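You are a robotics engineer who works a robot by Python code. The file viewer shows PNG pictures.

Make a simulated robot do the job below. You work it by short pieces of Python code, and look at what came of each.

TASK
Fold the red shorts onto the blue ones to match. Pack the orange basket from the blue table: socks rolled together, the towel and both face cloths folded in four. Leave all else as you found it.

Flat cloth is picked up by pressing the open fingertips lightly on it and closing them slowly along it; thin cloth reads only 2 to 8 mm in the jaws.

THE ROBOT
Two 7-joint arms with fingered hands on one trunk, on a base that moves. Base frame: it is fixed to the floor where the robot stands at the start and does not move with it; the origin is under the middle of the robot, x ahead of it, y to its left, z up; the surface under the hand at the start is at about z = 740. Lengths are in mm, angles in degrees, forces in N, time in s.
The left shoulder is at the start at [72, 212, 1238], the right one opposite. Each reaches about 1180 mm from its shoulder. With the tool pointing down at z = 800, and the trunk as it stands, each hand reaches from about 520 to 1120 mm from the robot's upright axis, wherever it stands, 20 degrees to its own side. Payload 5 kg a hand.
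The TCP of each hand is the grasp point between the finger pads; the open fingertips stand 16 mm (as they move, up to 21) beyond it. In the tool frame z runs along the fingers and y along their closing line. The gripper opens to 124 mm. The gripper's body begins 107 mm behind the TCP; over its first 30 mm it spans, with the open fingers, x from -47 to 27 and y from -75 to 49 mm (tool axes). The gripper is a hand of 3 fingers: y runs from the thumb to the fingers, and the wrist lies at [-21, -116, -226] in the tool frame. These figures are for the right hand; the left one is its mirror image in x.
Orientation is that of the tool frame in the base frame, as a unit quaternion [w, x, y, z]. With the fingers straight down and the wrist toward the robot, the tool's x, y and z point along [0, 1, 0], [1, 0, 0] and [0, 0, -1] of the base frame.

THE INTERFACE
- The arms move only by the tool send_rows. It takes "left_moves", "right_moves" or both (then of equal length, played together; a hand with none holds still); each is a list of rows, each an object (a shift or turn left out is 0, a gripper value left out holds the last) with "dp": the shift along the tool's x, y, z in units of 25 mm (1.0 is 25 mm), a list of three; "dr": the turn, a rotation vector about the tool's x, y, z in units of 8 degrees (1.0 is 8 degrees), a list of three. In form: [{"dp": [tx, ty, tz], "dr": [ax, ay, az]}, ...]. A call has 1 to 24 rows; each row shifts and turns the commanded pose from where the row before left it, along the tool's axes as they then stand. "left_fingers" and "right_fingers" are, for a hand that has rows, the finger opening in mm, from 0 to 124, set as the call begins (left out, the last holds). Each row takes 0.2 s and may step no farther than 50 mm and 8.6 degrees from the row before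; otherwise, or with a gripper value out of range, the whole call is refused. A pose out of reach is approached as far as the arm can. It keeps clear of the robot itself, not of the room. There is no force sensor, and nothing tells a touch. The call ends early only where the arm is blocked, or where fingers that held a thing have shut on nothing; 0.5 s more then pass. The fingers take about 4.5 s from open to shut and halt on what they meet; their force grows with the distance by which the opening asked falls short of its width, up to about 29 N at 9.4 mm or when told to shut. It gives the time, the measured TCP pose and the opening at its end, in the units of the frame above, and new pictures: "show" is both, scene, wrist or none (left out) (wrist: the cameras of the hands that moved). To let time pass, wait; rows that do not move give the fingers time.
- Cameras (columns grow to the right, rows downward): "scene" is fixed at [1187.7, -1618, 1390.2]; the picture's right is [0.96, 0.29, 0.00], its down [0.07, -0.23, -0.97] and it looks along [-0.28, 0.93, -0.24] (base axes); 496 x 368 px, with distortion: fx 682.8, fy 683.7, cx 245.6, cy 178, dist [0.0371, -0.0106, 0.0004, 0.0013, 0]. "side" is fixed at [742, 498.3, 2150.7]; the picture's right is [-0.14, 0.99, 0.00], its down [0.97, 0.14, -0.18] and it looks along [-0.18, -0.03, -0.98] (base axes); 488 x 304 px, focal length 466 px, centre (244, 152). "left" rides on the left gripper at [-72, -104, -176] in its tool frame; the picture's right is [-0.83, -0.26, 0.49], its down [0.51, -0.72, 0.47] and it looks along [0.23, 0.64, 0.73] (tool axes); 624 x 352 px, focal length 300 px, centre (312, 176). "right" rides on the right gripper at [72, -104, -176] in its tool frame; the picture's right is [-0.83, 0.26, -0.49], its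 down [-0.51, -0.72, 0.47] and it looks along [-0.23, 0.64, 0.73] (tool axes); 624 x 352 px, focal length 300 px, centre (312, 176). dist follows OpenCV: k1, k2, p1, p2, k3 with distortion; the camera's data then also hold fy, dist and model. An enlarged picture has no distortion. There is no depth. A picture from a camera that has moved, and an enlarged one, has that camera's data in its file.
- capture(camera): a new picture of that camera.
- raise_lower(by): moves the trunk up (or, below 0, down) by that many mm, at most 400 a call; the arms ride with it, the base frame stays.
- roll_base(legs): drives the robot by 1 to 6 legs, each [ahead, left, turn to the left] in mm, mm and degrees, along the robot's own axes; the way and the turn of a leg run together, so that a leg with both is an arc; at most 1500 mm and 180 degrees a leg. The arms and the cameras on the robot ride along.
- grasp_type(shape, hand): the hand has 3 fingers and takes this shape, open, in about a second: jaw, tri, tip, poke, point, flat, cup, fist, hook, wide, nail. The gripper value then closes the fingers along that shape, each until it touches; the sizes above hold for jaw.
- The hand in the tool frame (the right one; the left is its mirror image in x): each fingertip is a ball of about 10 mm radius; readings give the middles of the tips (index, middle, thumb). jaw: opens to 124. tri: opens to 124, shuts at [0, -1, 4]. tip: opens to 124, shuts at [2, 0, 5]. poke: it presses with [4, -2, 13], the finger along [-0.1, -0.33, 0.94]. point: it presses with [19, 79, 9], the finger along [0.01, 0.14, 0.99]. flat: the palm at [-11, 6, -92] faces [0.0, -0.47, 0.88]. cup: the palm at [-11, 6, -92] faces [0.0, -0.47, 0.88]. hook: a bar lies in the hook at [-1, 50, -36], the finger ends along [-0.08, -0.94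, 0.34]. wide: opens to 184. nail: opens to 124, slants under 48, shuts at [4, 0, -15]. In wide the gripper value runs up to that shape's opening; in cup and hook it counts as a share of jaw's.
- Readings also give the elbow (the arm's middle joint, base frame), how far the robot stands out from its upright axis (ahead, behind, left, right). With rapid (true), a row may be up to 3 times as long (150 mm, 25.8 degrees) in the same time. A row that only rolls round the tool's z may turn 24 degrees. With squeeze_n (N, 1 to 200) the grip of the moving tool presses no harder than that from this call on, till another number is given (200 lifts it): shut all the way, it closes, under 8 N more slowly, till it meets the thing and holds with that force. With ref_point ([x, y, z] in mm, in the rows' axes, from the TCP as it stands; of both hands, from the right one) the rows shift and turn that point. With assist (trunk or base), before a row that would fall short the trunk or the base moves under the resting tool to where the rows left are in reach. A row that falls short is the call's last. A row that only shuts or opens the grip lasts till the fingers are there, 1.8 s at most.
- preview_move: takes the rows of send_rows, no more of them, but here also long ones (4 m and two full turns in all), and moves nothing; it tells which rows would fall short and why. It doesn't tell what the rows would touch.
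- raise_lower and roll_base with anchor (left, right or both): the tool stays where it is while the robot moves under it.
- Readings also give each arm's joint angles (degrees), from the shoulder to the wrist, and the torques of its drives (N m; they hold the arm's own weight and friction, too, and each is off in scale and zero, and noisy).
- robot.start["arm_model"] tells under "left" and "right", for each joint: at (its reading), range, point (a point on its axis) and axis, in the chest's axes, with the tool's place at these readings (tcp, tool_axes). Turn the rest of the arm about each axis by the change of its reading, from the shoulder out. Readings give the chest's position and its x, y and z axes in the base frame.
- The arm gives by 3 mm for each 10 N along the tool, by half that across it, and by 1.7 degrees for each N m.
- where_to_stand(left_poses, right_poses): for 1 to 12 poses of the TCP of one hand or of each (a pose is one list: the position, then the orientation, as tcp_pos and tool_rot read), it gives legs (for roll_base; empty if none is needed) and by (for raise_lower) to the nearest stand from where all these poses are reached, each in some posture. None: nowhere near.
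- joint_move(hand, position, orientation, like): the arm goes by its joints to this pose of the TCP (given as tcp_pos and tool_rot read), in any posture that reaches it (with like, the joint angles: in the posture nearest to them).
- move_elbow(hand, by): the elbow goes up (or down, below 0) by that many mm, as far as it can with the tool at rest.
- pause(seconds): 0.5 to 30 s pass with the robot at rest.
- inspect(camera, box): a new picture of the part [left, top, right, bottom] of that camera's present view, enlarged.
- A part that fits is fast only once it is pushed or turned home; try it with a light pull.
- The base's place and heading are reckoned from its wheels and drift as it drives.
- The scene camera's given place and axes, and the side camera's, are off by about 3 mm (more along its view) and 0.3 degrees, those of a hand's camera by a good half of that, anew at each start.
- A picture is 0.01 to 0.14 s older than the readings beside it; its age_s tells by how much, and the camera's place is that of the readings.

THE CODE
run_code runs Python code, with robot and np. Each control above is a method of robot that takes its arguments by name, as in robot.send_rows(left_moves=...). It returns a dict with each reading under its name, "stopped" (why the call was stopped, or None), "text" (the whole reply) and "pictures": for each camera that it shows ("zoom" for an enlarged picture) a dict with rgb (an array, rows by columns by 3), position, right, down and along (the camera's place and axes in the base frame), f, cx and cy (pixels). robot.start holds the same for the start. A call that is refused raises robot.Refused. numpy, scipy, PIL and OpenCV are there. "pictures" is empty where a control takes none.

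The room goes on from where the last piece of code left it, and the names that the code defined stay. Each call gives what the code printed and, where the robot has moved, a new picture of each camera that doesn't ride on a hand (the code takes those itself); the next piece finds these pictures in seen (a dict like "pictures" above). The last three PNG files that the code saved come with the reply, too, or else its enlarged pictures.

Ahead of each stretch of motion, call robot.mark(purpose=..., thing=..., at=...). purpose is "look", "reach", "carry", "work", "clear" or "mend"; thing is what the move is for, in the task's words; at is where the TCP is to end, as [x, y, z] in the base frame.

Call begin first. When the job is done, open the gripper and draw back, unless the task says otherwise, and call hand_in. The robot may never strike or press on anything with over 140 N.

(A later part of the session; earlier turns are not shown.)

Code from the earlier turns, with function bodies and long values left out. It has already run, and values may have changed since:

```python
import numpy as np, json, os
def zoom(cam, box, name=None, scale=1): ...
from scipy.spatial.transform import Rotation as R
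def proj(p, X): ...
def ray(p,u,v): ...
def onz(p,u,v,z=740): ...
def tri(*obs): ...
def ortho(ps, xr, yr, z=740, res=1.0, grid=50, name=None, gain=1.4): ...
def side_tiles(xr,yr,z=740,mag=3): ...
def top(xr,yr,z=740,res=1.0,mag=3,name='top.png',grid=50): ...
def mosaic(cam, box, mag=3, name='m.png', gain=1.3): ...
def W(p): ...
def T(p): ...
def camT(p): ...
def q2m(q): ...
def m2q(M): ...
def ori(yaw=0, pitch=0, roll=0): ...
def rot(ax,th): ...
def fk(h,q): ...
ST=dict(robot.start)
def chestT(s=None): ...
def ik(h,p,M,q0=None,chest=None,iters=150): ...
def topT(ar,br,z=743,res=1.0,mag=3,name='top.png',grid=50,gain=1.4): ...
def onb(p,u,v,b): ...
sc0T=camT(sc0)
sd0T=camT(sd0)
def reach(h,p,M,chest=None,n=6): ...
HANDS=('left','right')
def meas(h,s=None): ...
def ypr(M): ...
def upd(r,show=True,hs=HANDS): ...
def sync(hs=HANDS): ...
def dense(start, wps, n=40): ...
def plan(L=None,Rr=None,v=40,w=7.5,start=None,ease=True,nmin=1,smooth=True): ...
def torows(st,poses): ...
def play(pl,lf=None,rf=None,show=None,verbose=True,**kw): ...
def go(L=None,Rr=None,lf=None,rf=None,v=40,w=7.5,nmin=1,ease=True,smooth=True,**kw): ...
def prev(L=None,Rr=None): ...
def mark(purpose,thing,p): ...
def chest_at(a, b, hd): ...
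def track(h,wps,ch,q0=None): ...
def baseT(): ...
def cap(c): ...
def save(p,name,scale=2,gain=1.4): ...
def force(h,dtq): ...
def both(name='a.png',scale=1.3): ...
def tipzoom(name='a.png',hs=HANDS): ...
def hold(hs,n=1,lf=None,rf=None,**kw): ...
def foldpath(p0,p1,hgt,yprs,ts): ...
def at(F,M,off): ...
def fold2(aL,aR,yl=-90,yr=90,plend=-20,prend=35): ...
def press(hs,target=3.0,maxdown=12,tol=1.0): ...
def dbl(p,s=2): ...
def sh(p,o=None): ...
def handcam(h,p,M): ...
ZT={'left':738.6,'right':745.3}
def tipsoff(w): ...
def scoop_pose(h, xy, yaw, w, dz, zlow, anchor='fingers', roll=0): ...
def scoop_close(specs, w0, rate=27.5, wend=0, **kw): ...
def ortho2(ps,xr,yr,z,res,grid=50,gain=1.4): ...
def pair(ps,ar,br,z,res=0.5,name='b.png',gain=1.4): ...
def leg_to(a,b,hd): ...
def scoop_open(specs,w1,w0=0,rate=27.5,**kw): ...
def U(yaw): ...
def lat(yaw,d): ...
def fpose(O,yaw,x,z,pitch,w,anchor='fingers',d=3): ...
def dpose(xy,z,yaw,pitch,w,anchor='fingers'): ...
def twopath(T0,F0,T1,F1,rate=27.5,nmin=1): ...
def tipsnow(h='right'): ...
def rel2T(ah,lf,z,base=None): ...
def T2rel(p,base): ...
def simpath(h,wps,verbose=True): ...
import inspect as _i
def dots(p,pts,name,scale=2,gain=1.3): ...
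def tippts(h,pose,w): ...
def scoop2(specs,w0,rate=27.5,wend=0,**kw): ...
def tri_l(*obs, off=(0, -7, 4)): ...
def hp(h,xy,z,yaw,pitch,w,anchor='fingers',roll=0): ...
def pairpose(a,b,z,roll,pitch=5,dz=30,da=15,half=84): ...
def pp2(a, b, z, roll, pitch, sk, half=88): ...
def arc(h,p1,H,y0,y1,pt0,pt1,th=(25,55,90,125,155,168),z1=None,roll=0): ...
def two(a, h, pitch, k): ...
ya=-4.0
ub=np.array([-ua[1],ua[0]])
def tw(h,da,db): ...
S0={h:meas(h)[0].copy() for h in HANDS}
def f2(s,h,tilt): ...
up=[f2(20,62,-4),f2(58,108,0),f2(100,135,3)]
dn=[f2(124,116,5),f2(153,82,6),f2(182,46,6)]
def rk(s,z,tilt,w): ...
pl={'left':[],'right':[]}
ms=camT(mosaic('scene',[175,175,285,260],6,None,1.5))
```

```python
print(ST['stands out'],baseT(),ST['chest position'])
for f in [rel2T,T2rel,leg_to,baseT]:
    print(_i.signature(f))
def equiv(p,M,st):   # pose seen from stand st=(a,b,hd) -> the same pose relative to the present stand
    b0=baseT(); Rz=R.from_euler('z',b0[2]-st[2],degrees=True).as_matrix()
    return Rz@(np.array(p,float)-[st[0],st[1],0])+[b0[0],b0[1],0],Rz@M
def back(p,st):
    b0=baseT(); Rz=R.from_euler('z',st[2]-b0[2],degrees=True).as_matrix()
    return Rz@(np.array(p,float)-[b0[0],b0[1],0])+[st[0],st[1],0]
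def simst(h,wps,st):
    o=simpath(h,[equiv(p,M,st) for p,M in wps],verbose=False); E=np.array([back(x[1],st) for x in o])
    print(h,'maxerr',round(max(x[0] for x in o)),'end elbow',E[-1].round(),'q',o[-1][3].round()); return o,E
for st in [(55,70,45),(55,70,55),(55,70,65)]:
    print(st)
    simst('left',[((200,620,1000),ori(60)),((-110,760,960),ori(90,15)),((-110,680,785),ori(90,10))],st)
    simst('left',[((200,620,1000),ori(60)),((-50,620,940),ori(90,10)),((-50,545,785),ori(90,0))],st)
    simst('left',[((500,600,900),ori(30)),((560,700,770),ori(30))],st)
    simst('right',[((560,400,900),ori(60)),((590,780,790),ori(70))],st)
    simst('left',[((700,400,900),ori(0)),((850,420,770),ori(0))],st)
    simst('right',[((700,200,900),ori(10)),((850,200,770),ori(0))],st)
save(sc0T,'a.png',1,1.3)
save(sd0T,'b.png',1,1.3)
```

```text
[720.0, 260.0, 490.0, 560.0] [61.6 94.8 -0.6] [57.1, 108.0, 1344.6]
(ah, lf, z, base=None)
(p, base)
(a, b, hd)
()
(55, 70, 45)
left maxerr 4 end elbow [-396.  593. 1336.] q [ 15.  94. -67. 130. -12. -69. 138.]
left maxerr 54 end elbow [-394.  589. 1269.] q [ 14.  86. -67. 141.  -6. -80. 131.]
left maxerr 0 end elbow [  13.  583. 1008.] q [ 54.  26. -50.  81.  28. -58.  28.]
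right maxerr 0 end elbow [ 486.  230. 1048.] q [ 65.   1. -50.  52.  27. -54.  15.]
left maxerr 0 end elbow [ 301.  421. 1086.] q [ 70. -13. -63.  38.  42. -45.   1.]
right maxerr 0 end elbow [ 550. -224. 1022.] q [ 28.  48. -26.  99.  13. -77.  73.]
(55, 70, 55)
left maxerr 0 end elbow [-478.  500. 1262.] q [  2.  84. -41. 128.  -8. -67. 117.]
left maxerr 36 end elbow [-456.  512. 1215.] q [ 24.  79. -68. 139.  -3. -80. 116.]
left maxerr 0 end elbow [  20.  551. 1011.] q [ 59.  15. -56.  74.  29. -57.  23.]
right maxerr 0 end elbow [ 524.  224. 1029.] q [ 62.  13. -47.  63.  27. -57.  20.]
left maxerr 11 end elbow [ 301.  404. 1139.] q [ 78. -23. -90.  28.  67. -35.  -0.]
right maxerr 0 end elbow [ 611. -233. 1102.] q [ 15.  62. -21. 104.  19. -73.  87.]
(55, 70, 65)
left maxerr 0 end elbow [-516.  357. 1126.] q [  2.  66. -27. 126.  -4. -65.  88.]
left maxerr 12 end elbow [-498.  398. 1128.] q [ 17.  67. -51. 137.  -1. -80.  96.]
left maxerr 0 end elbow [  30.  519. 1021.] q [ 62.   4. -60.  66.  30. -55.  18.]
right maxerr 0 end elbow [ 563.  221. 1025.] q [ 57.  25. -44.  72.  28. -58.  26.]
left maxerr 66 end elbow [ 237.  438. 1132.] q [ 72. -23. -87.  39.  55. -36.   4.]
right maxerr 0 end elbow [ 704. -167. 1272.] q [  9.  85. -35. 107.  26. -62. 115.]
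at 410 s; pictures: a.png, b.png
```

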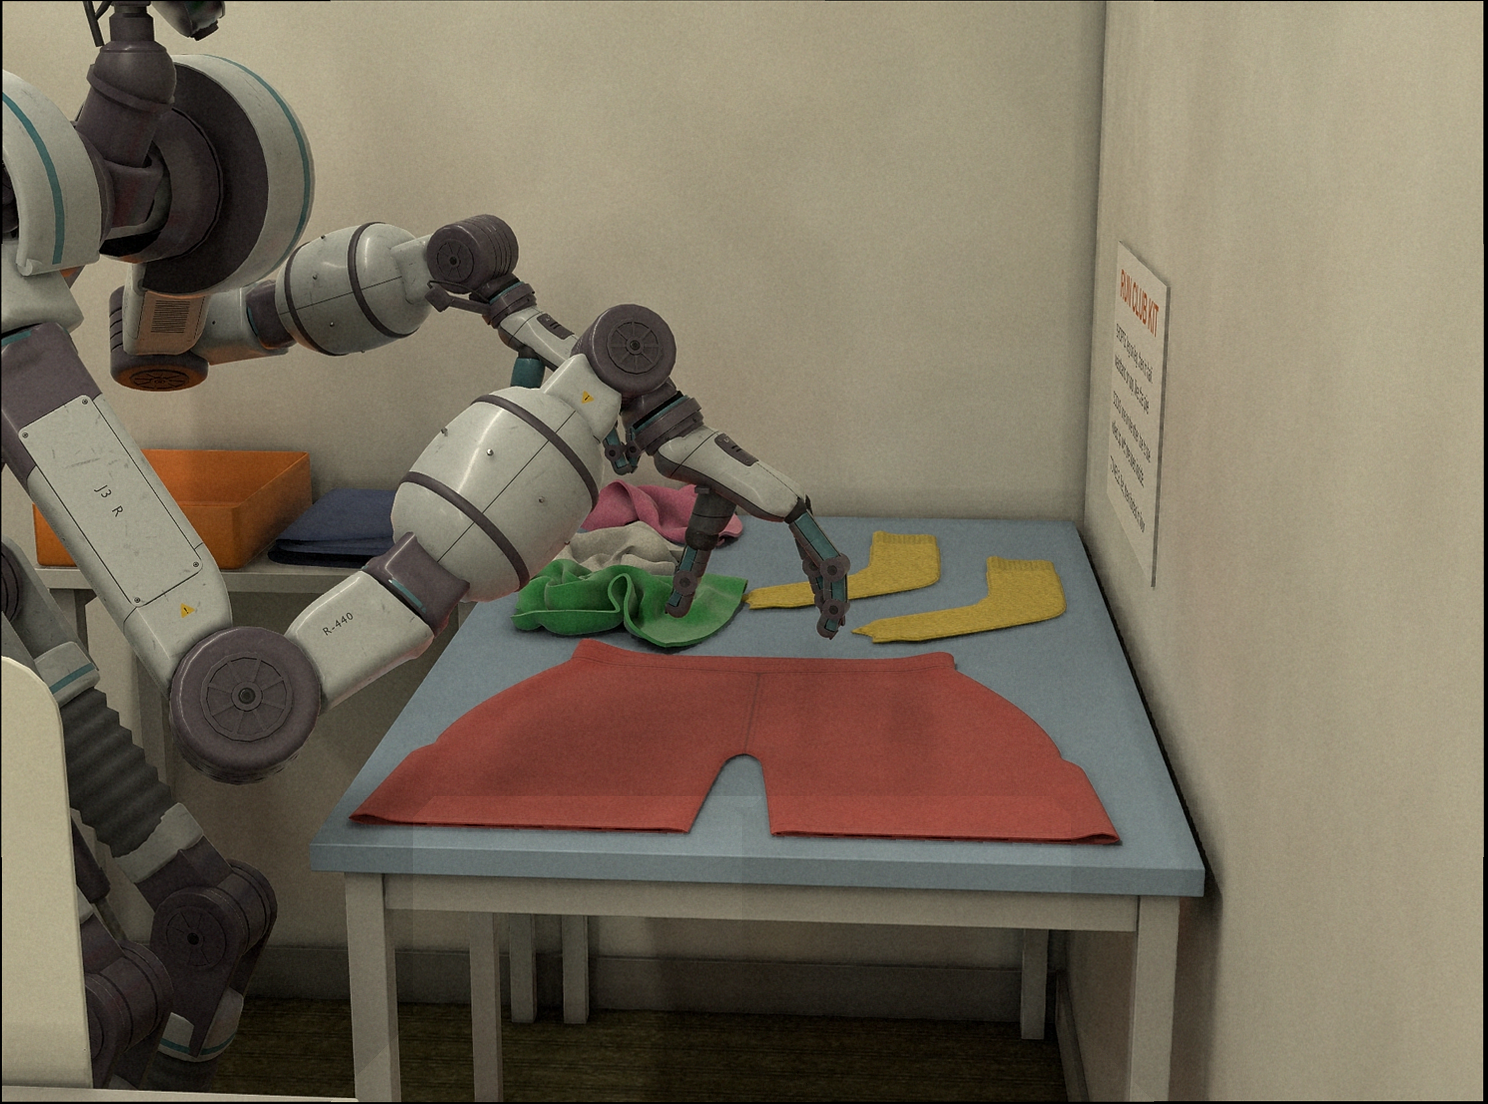

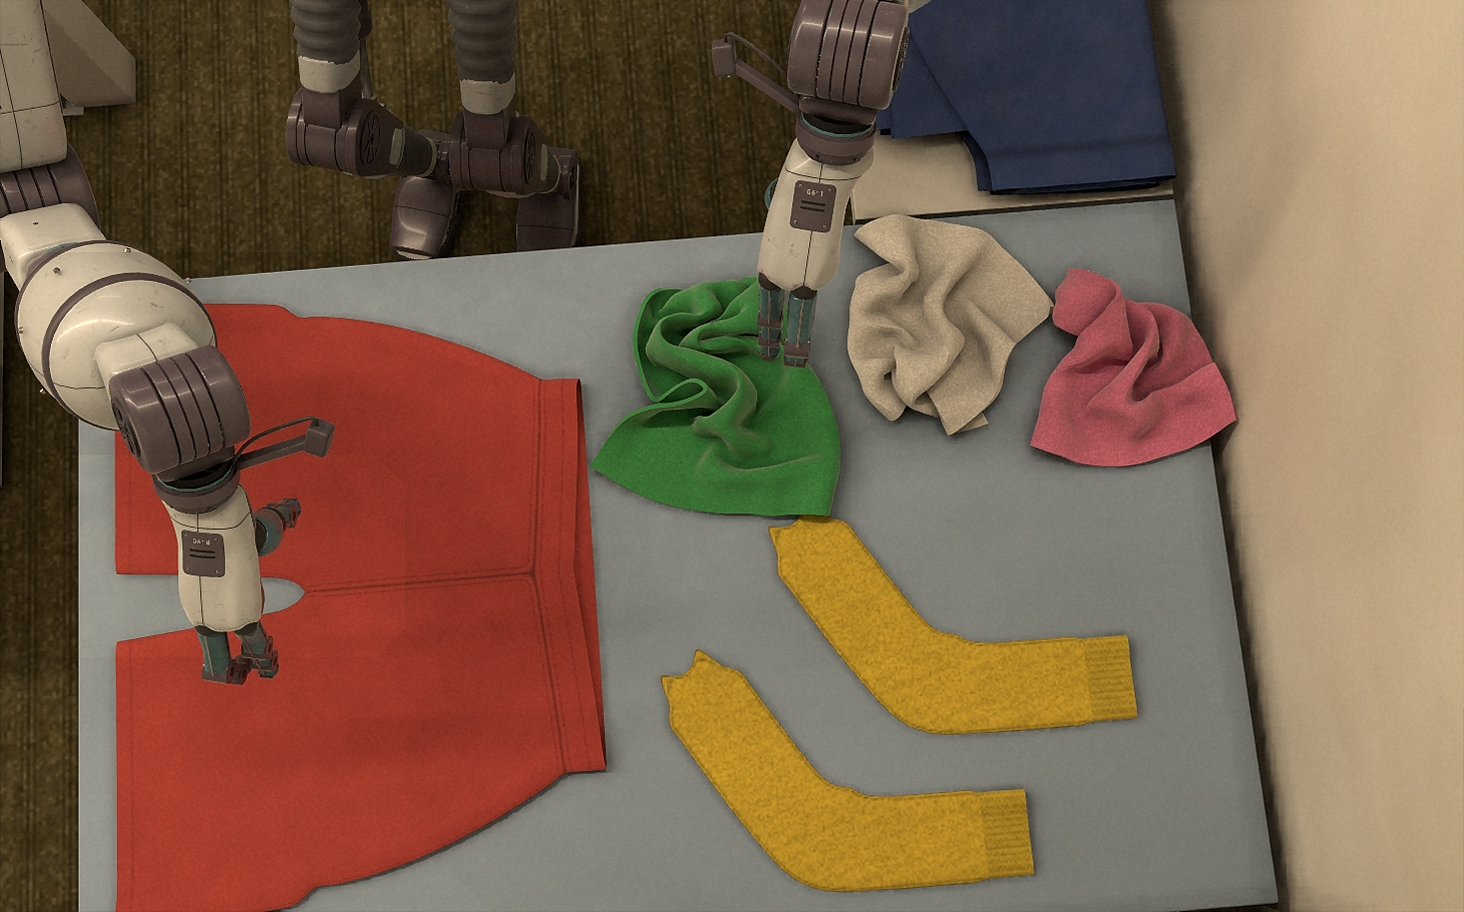

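```python
xyN=np.array([620,27.])
pre=scoop_pose('left',xyN,-92,55,14,ZT['left']+55,'fingers')
Lw=[((660,35,825),ori(-93,18)),pre]; Rw=[((545,-10,890),ori(62,-12)),((610,-150,980),ori(18,5))]
o=simpath('left',Lw); o=simpath('right',Rw)
mark('reach','green towel',pre[0]-[0,0,57])
# the right hand starts first, so that the two never come closer
r=go(L=[((682,12,812),ori(-94,22)),((672,22,822),ori(-93,20))]+Lw[1:],Rr=[((540,5,870),ori(72,-18)),((560,-60,940),ori(45,-5))]+Rw[1:],lf=55,v=36)
l,rr=both('a.png',1.3)
pair([l],[480,780],[-120,140],ZT['left']+22,0.33,'b.png')
ps,raw=topT([450,800],[-150,280],z=766,res=0.45,mag=4,name='c.png')
print(tippts('left',pre,55).round())
```

```text
left maxerr 0 elbow max b 556 min z 997 end elbow [ 356.  556. 1020.] q [ 51.  36. -58. 101.  84. -56. -50.]
right maxerr 0 elbow max b -388 min z 1019 end elbow [ 189. -523. 1097.] q [ 30.  59. -25. 134.  40. -69.  34.]
L p=[621.9  64.  813.7] ypr=[-91.9  12.   -0.1] err=[ 0.6 -0.2 -1.2] w=53.9 tips=[[-7.9, 37.4, 4.2], [15.1, 37.2, 5.1], [-0.6, -37.4, 3.1]] elb=[ 356.  556. 1021.]
R p=[ 611.6 -149.7  978.5] ypr=[17.8  5.  -0. ] err=[ 1.6  0.3 -1.5] w=38.1 tips=[[7.8, 28.4, 5.6], [-15.9, 27.6, 3.9], [-0.1, -28.8, 3.7]] elb=[ 188. -522. 1094.]
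t 413.2 stopped: None
[[612.  27. 818.]
 [636.  26. 818.]
 [623. 101. 804.]]
at 413 s; pictures: scene, side, a.png, b.png, c.png
```

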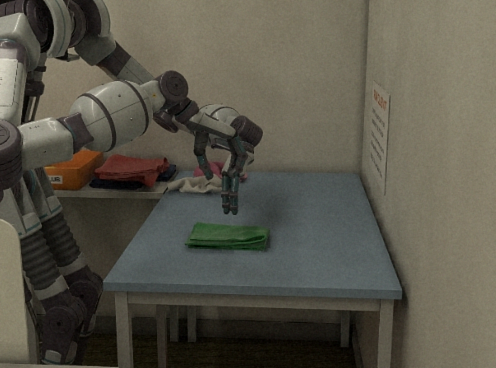

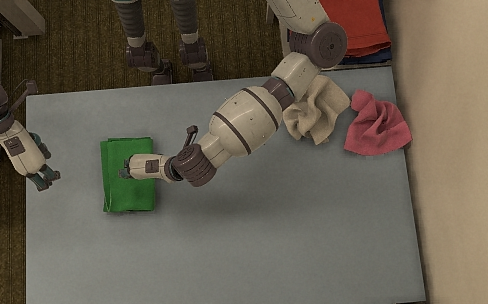

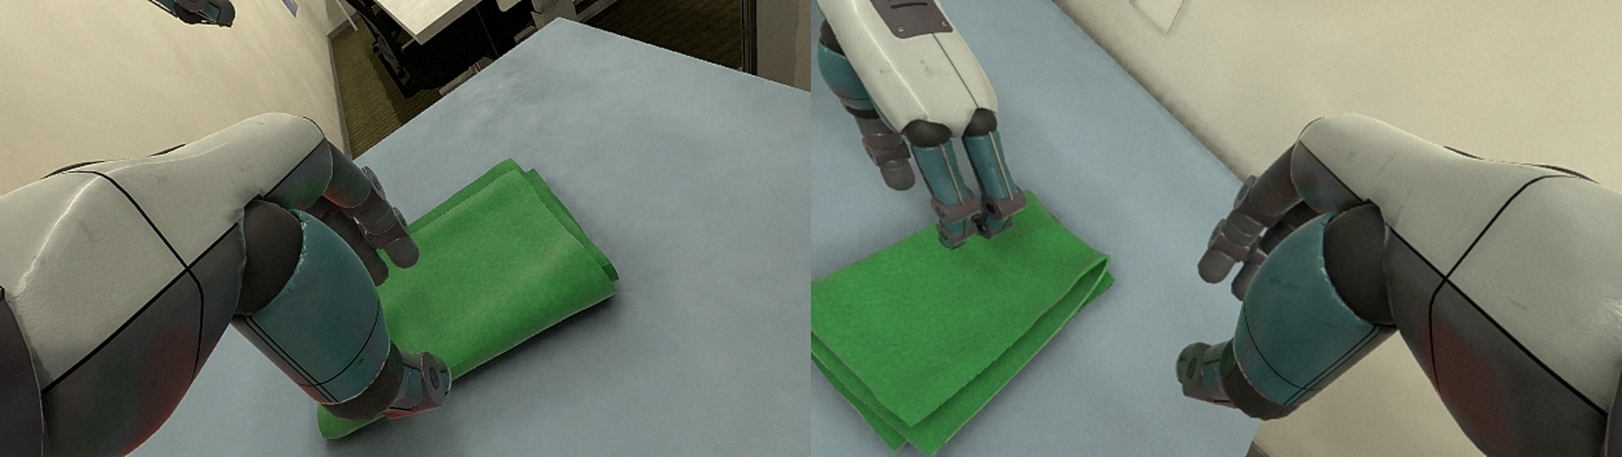

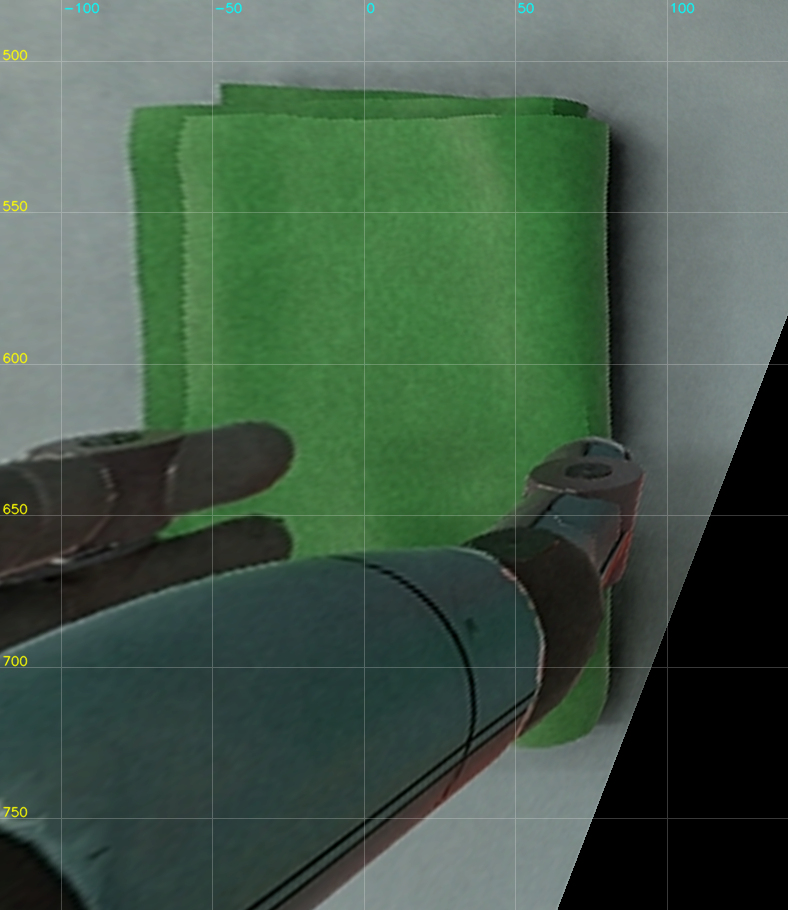

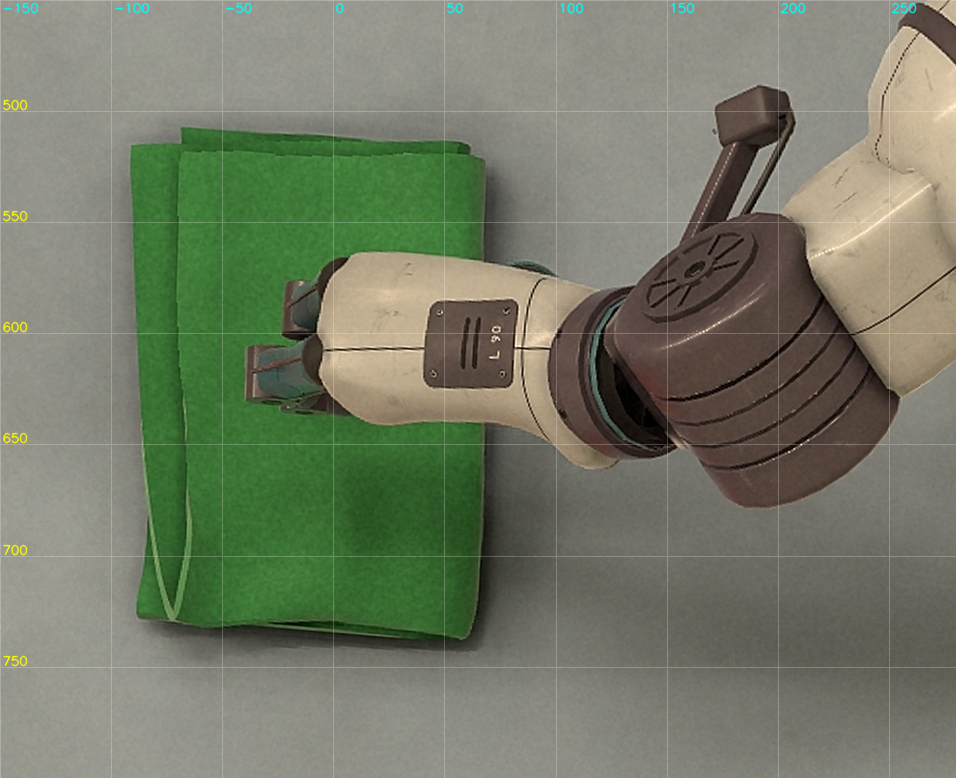

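```python
xyN=np.array([620,32.])
g=scoop_pose('left',xyN,-90,54,15,ZT['left']-1,'fingers')
r=go(L=[g],v=25)
r=scoop2({'left':dict(xy=xyN,yaw=-90,dz=15,dz1=7,zlow=ZT['left']-1,zlow1=ZT['left']+1,anchor='fingers')},54)
r=hold(['left'],1,lf=0)
l,rr=both('a.png',1.3)
ms=camT(mosaic('scene',[175,175,285,260],6,None,1.5)); save(ms,'c.png',1.7,1.6)
```

```text
L p=[620.4  68.5 760.3] ypr=[-90.   12.7  -0.2] err=[ 0.4 -0.2  0.9] w=53.9 tips=[[-7.9, 37.4, 4.2], [15.1, 37.2, 5.1], [-0.6, -37.4, 3.1]] elb=[ 338.  549. 1002.]
t 414.5 stopped: None
L p=[620.9  43.5 760.4] ypr=[-89.7  24.2   0.1] err=[0.9 0.8 3.1] w=5.3 tips=[[-9.0, 7.9, 4.9], [16.6, 5.6, 6.4], [-1.2, -22.1, 3.9]] elb=[316. 536. 978.]
t 416.9 stopped: None
L p=[620.9  42.2 760.2] ypr=[-89.7  24.4   0.1] err=[ 0.9 -0.5  2.9] w=0.0 tips=[[-7.0, 2.8, 5.4], [13.3, 4.3, 5.2], [-0.2, -20.3, 4.3]] elb=[316. 535. 977.]
t 418.0 stopped: None
at 418 s; pictures: scene, side, a.png, c.png
```

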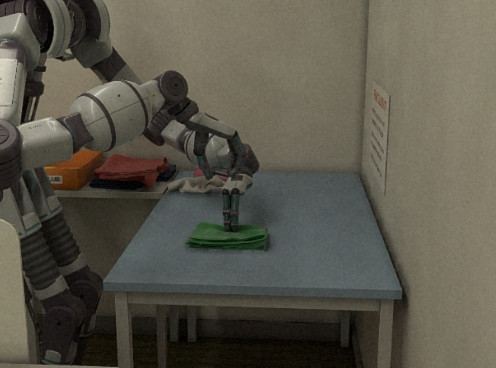

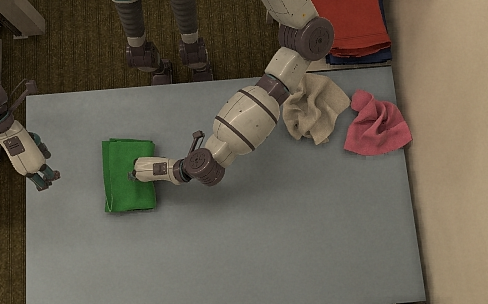

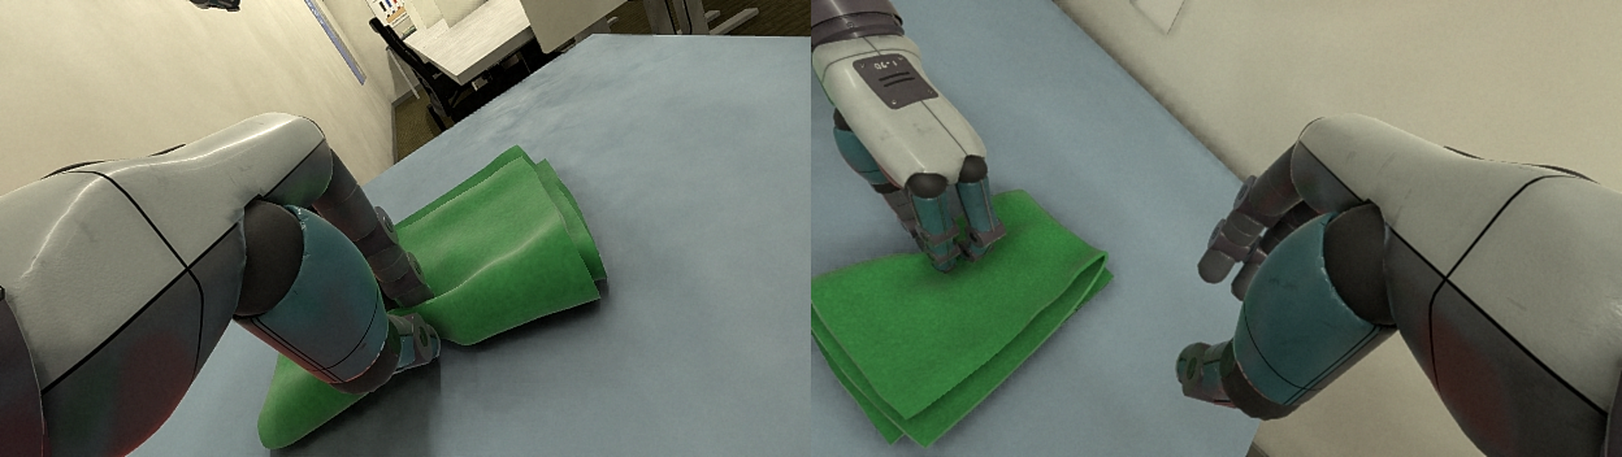

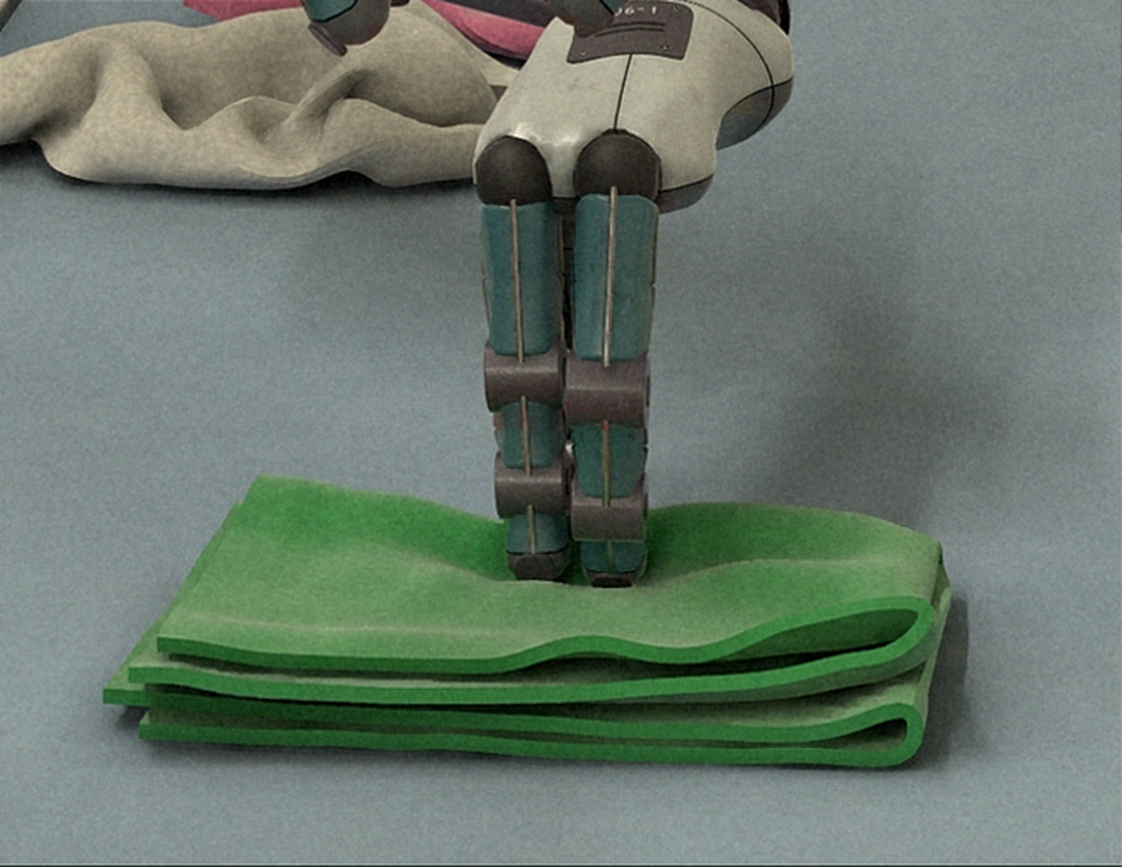

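```python
mark('carry','green towel',(-110,680,785))
r=go(L=[((621,30,820),ori(-90,22)),((625,30,935),ori(-84,16))],v=28)
l,rr=both('a.png',1.3)
ms=camT(mosaic('scene',[165,135,295,260],6,None,1.5)); save(ms,'c.png',1.3,1.6)
```

```text
L p=[625.3  29.8 933.5] ypr=[-83.8  16.2  -0.3] err=[ 0.3 -0.2 -1.5] w=0.0 tips=[[-9.0, 1.3, 3.9], [14.0, 2.0, 5.0], [-0.3, -21.5, 4.5]] elb=[ 378.  562. 1044.]
t 420.1 stopped: None
at 423 s; pictures: scene, side, a.png, c.png
```

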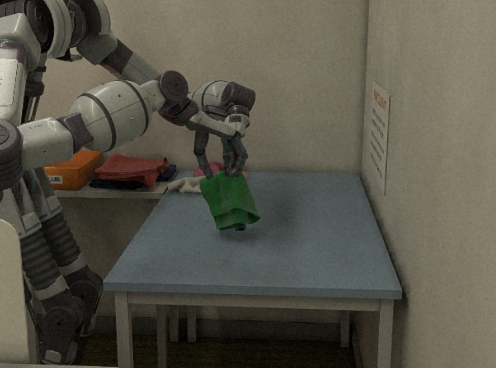

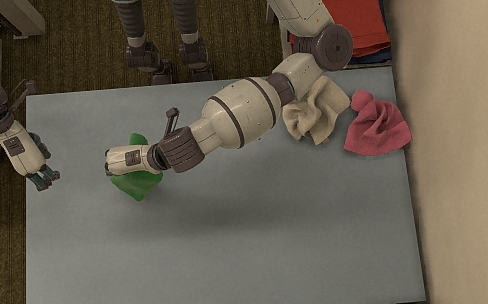

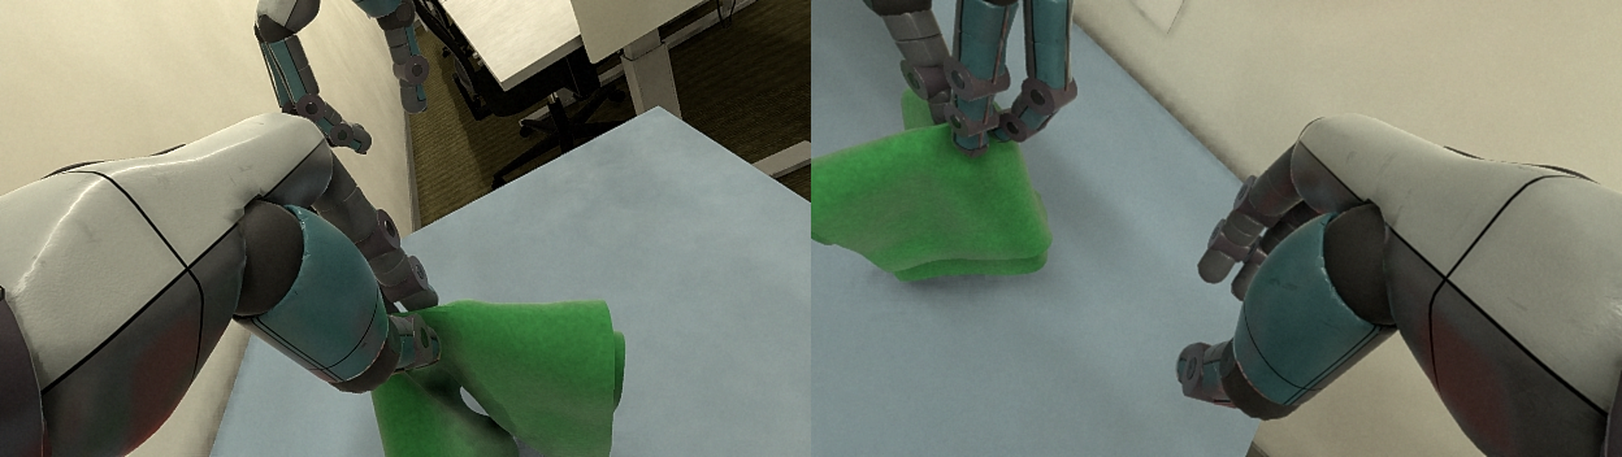

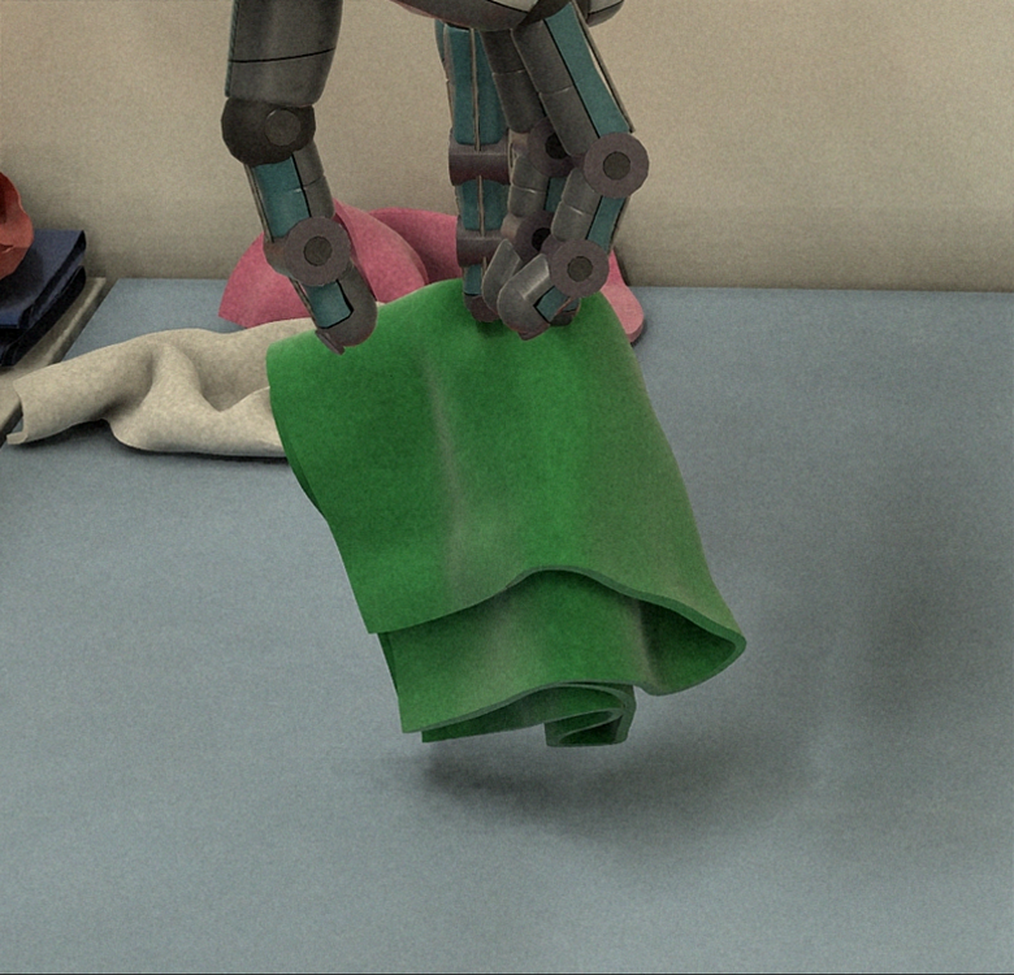

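```python
md=camT(mosaic('side',[95,120,185,210],6,None,1.5)); save(md,'b.png',1.9,1.6)
zr=camT(zoom('right',[0,50,260,240])); save(zr,'c.png',2,1.3)
zl=camT(zoom('left',[260,200,530,352])); save(zl,'a.png',2,1.3)
```

```text
at 423 s; pictures: b.png, c.png, a.png
```

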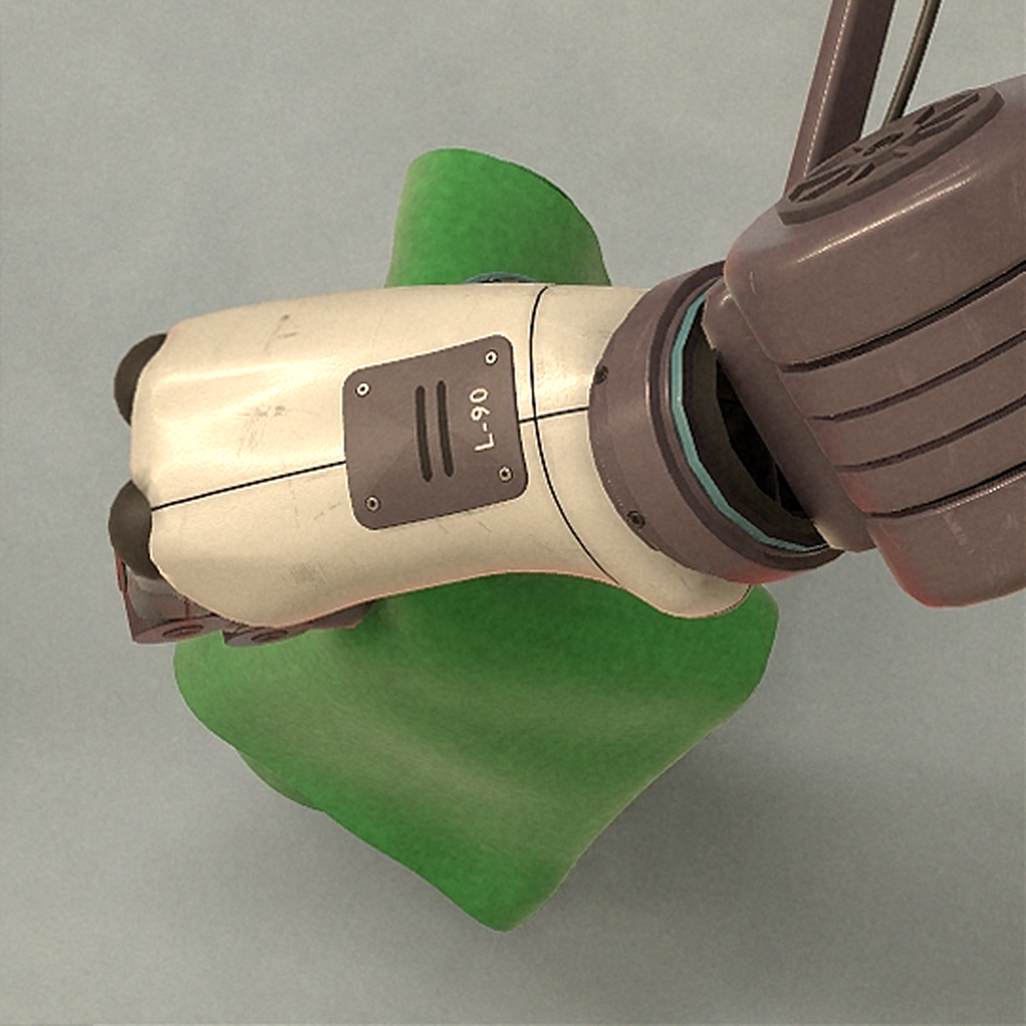

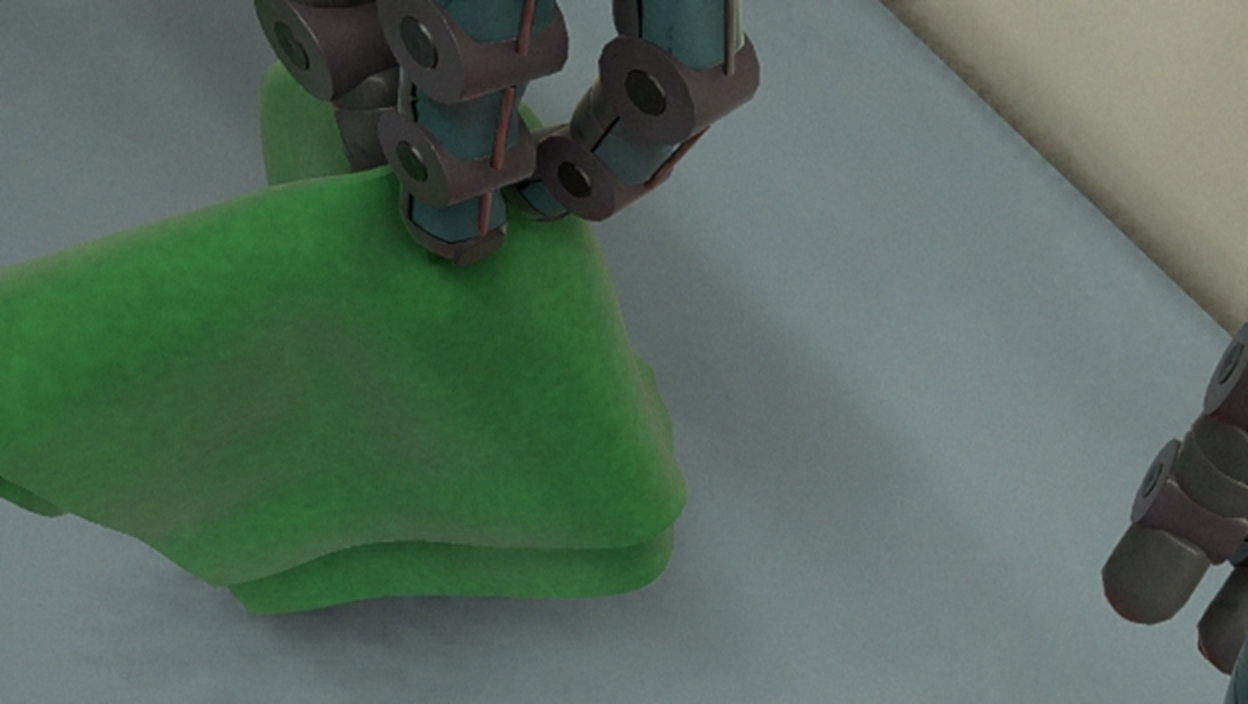

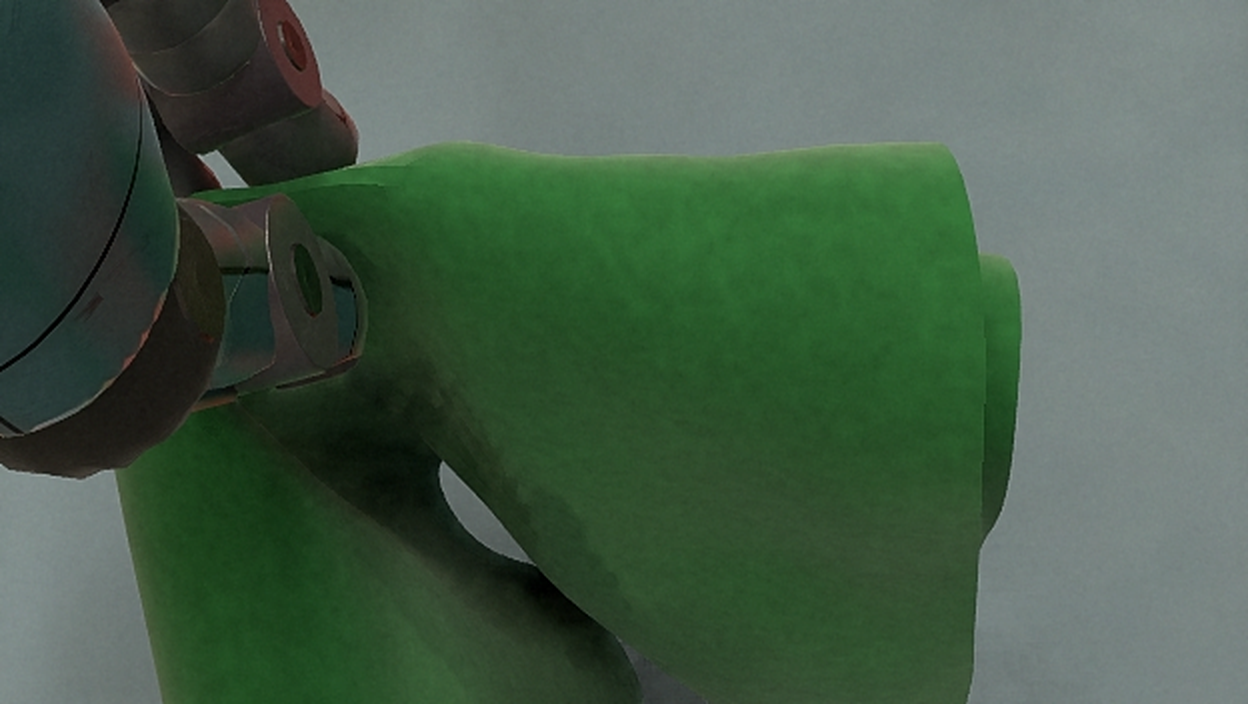

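```python
Lw=[((590,70,945),ori(-45,10)),((585,85,940),ori(-12,2)),((615,88,905),ori(-6,-6)),((680,88,835),ori(-6,-16)),((745,88,782),ori(-6,-26)),((758,88,770),ori(-6,-28))]
o=simpath('left',Lw)
mark('mend','green towel',Lw[-1][0])
r=go(L=Lw,v=24,w=6)
l,rr=both('a.png',1.3)
ms=camT(mosaic('scene',[195,175,305,260],6,None,1.5)); save(ms,'c.png',1.7,1.6)
ps,raw=topT([520,850],[-100,280],z=766,res=0.45,mag=4,name='b.png')
```

```text
left maxerr 0 elbow max b 589 min z 958 end elbow [420. 387. 989.] q [ 55.  13. -47.  78.  31. -91.  35.]
L p=[757.3  88.  769.1] ypr=[ -6.1 -27.9  -0.3] err=[-0.7 -0.  -0.9] w=0.0 tips=[[-9.1, -1.7, 3.4], [15.6, 3.0, 4.9], [5.5, -20.8, 4.1]] elb=[416. 382. 985.]
t 428.4 stopped: None
at 429 s; pictures: scene, side, a.png, c.png, b.png
```

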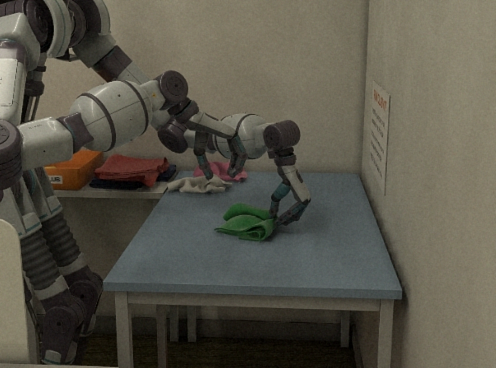

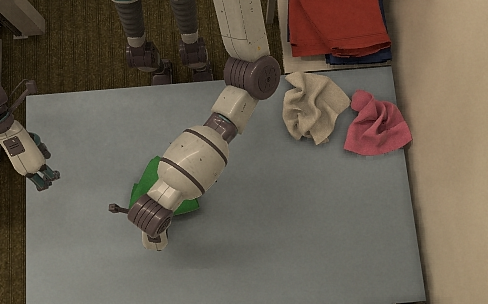

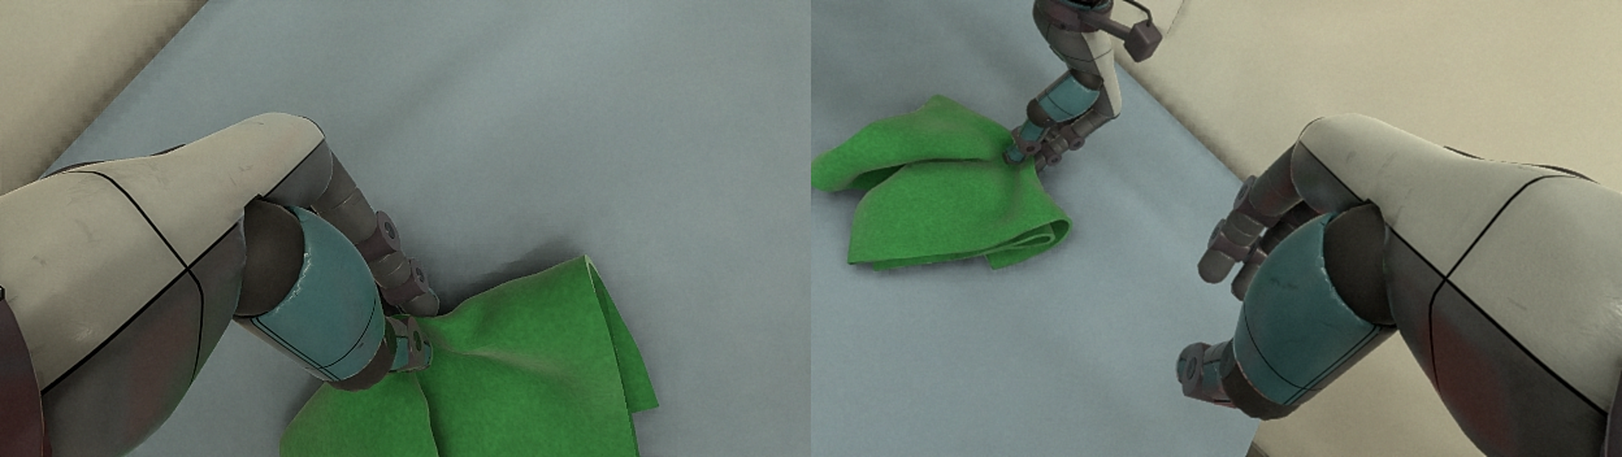

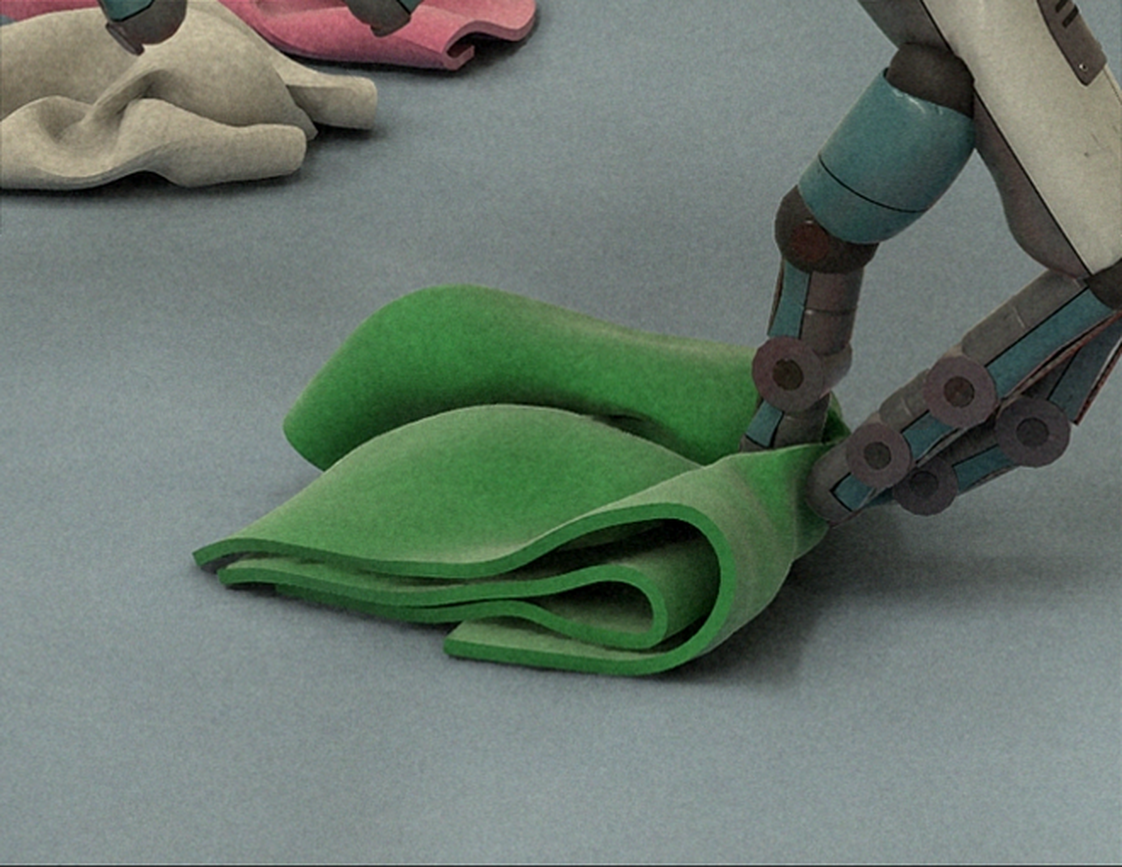

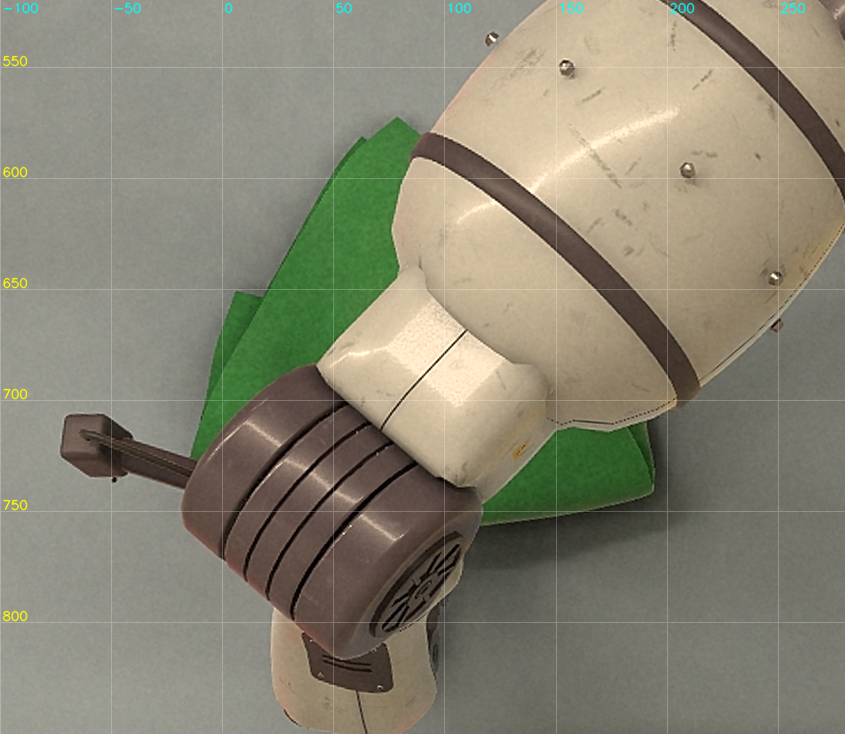

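```python
mark('clear','green towel',(750,120,850))
r=hold(['left'],2,lf=66,verbose=False)
Lw=[((762,95,820),ori(-8,-18)),((745,175,870),ori(-14,-8))]
Rw=[((660,-110,930),ori(14,0)),((725,-5,875),ori(12,-8))]
mark('reach','green towel',(720,170,765))
r=go(L=Lw,Rr=Rw,lf=66,rf=66,v=26)
l,rr=both('a.png',1.3)
ms=camT(mosaic('scene',[195,175,305,260],6,None,1.5)); save(ms,'c.png',1.7,1.6)
pair([l,rr],[540,820],[-60,260],[ZT['left']+28,ZT['right']+28],0.4,'b.png')
```

```text
L p=[744.7 174.2 868.7] ypr=[-14.1  -8.1  -0.1] err=[-0.3 -0.8 -1.3] w=66.7 tips=[[-8.1, 41.2, 5.5], [15.5, 43.2, 4.6], [0.3, -43.8, 3.4]] elb=[360. 509. 991.]
R p=[725.5  -4.3 873.7] ypr=[12.  -8.3  0.2] err=[ 0.5  0.7 -1.3] w=64.2 tips=[[7.9, 41.7, 4.7], [-15.8, 43.5, 5.0], [0.8, -43.1, 3.9]] elb=[ 346. -342.  994.]
t 432.6 stopped: None
at 433 s; pictures: scene, side, a.png, c.png, b.png
```

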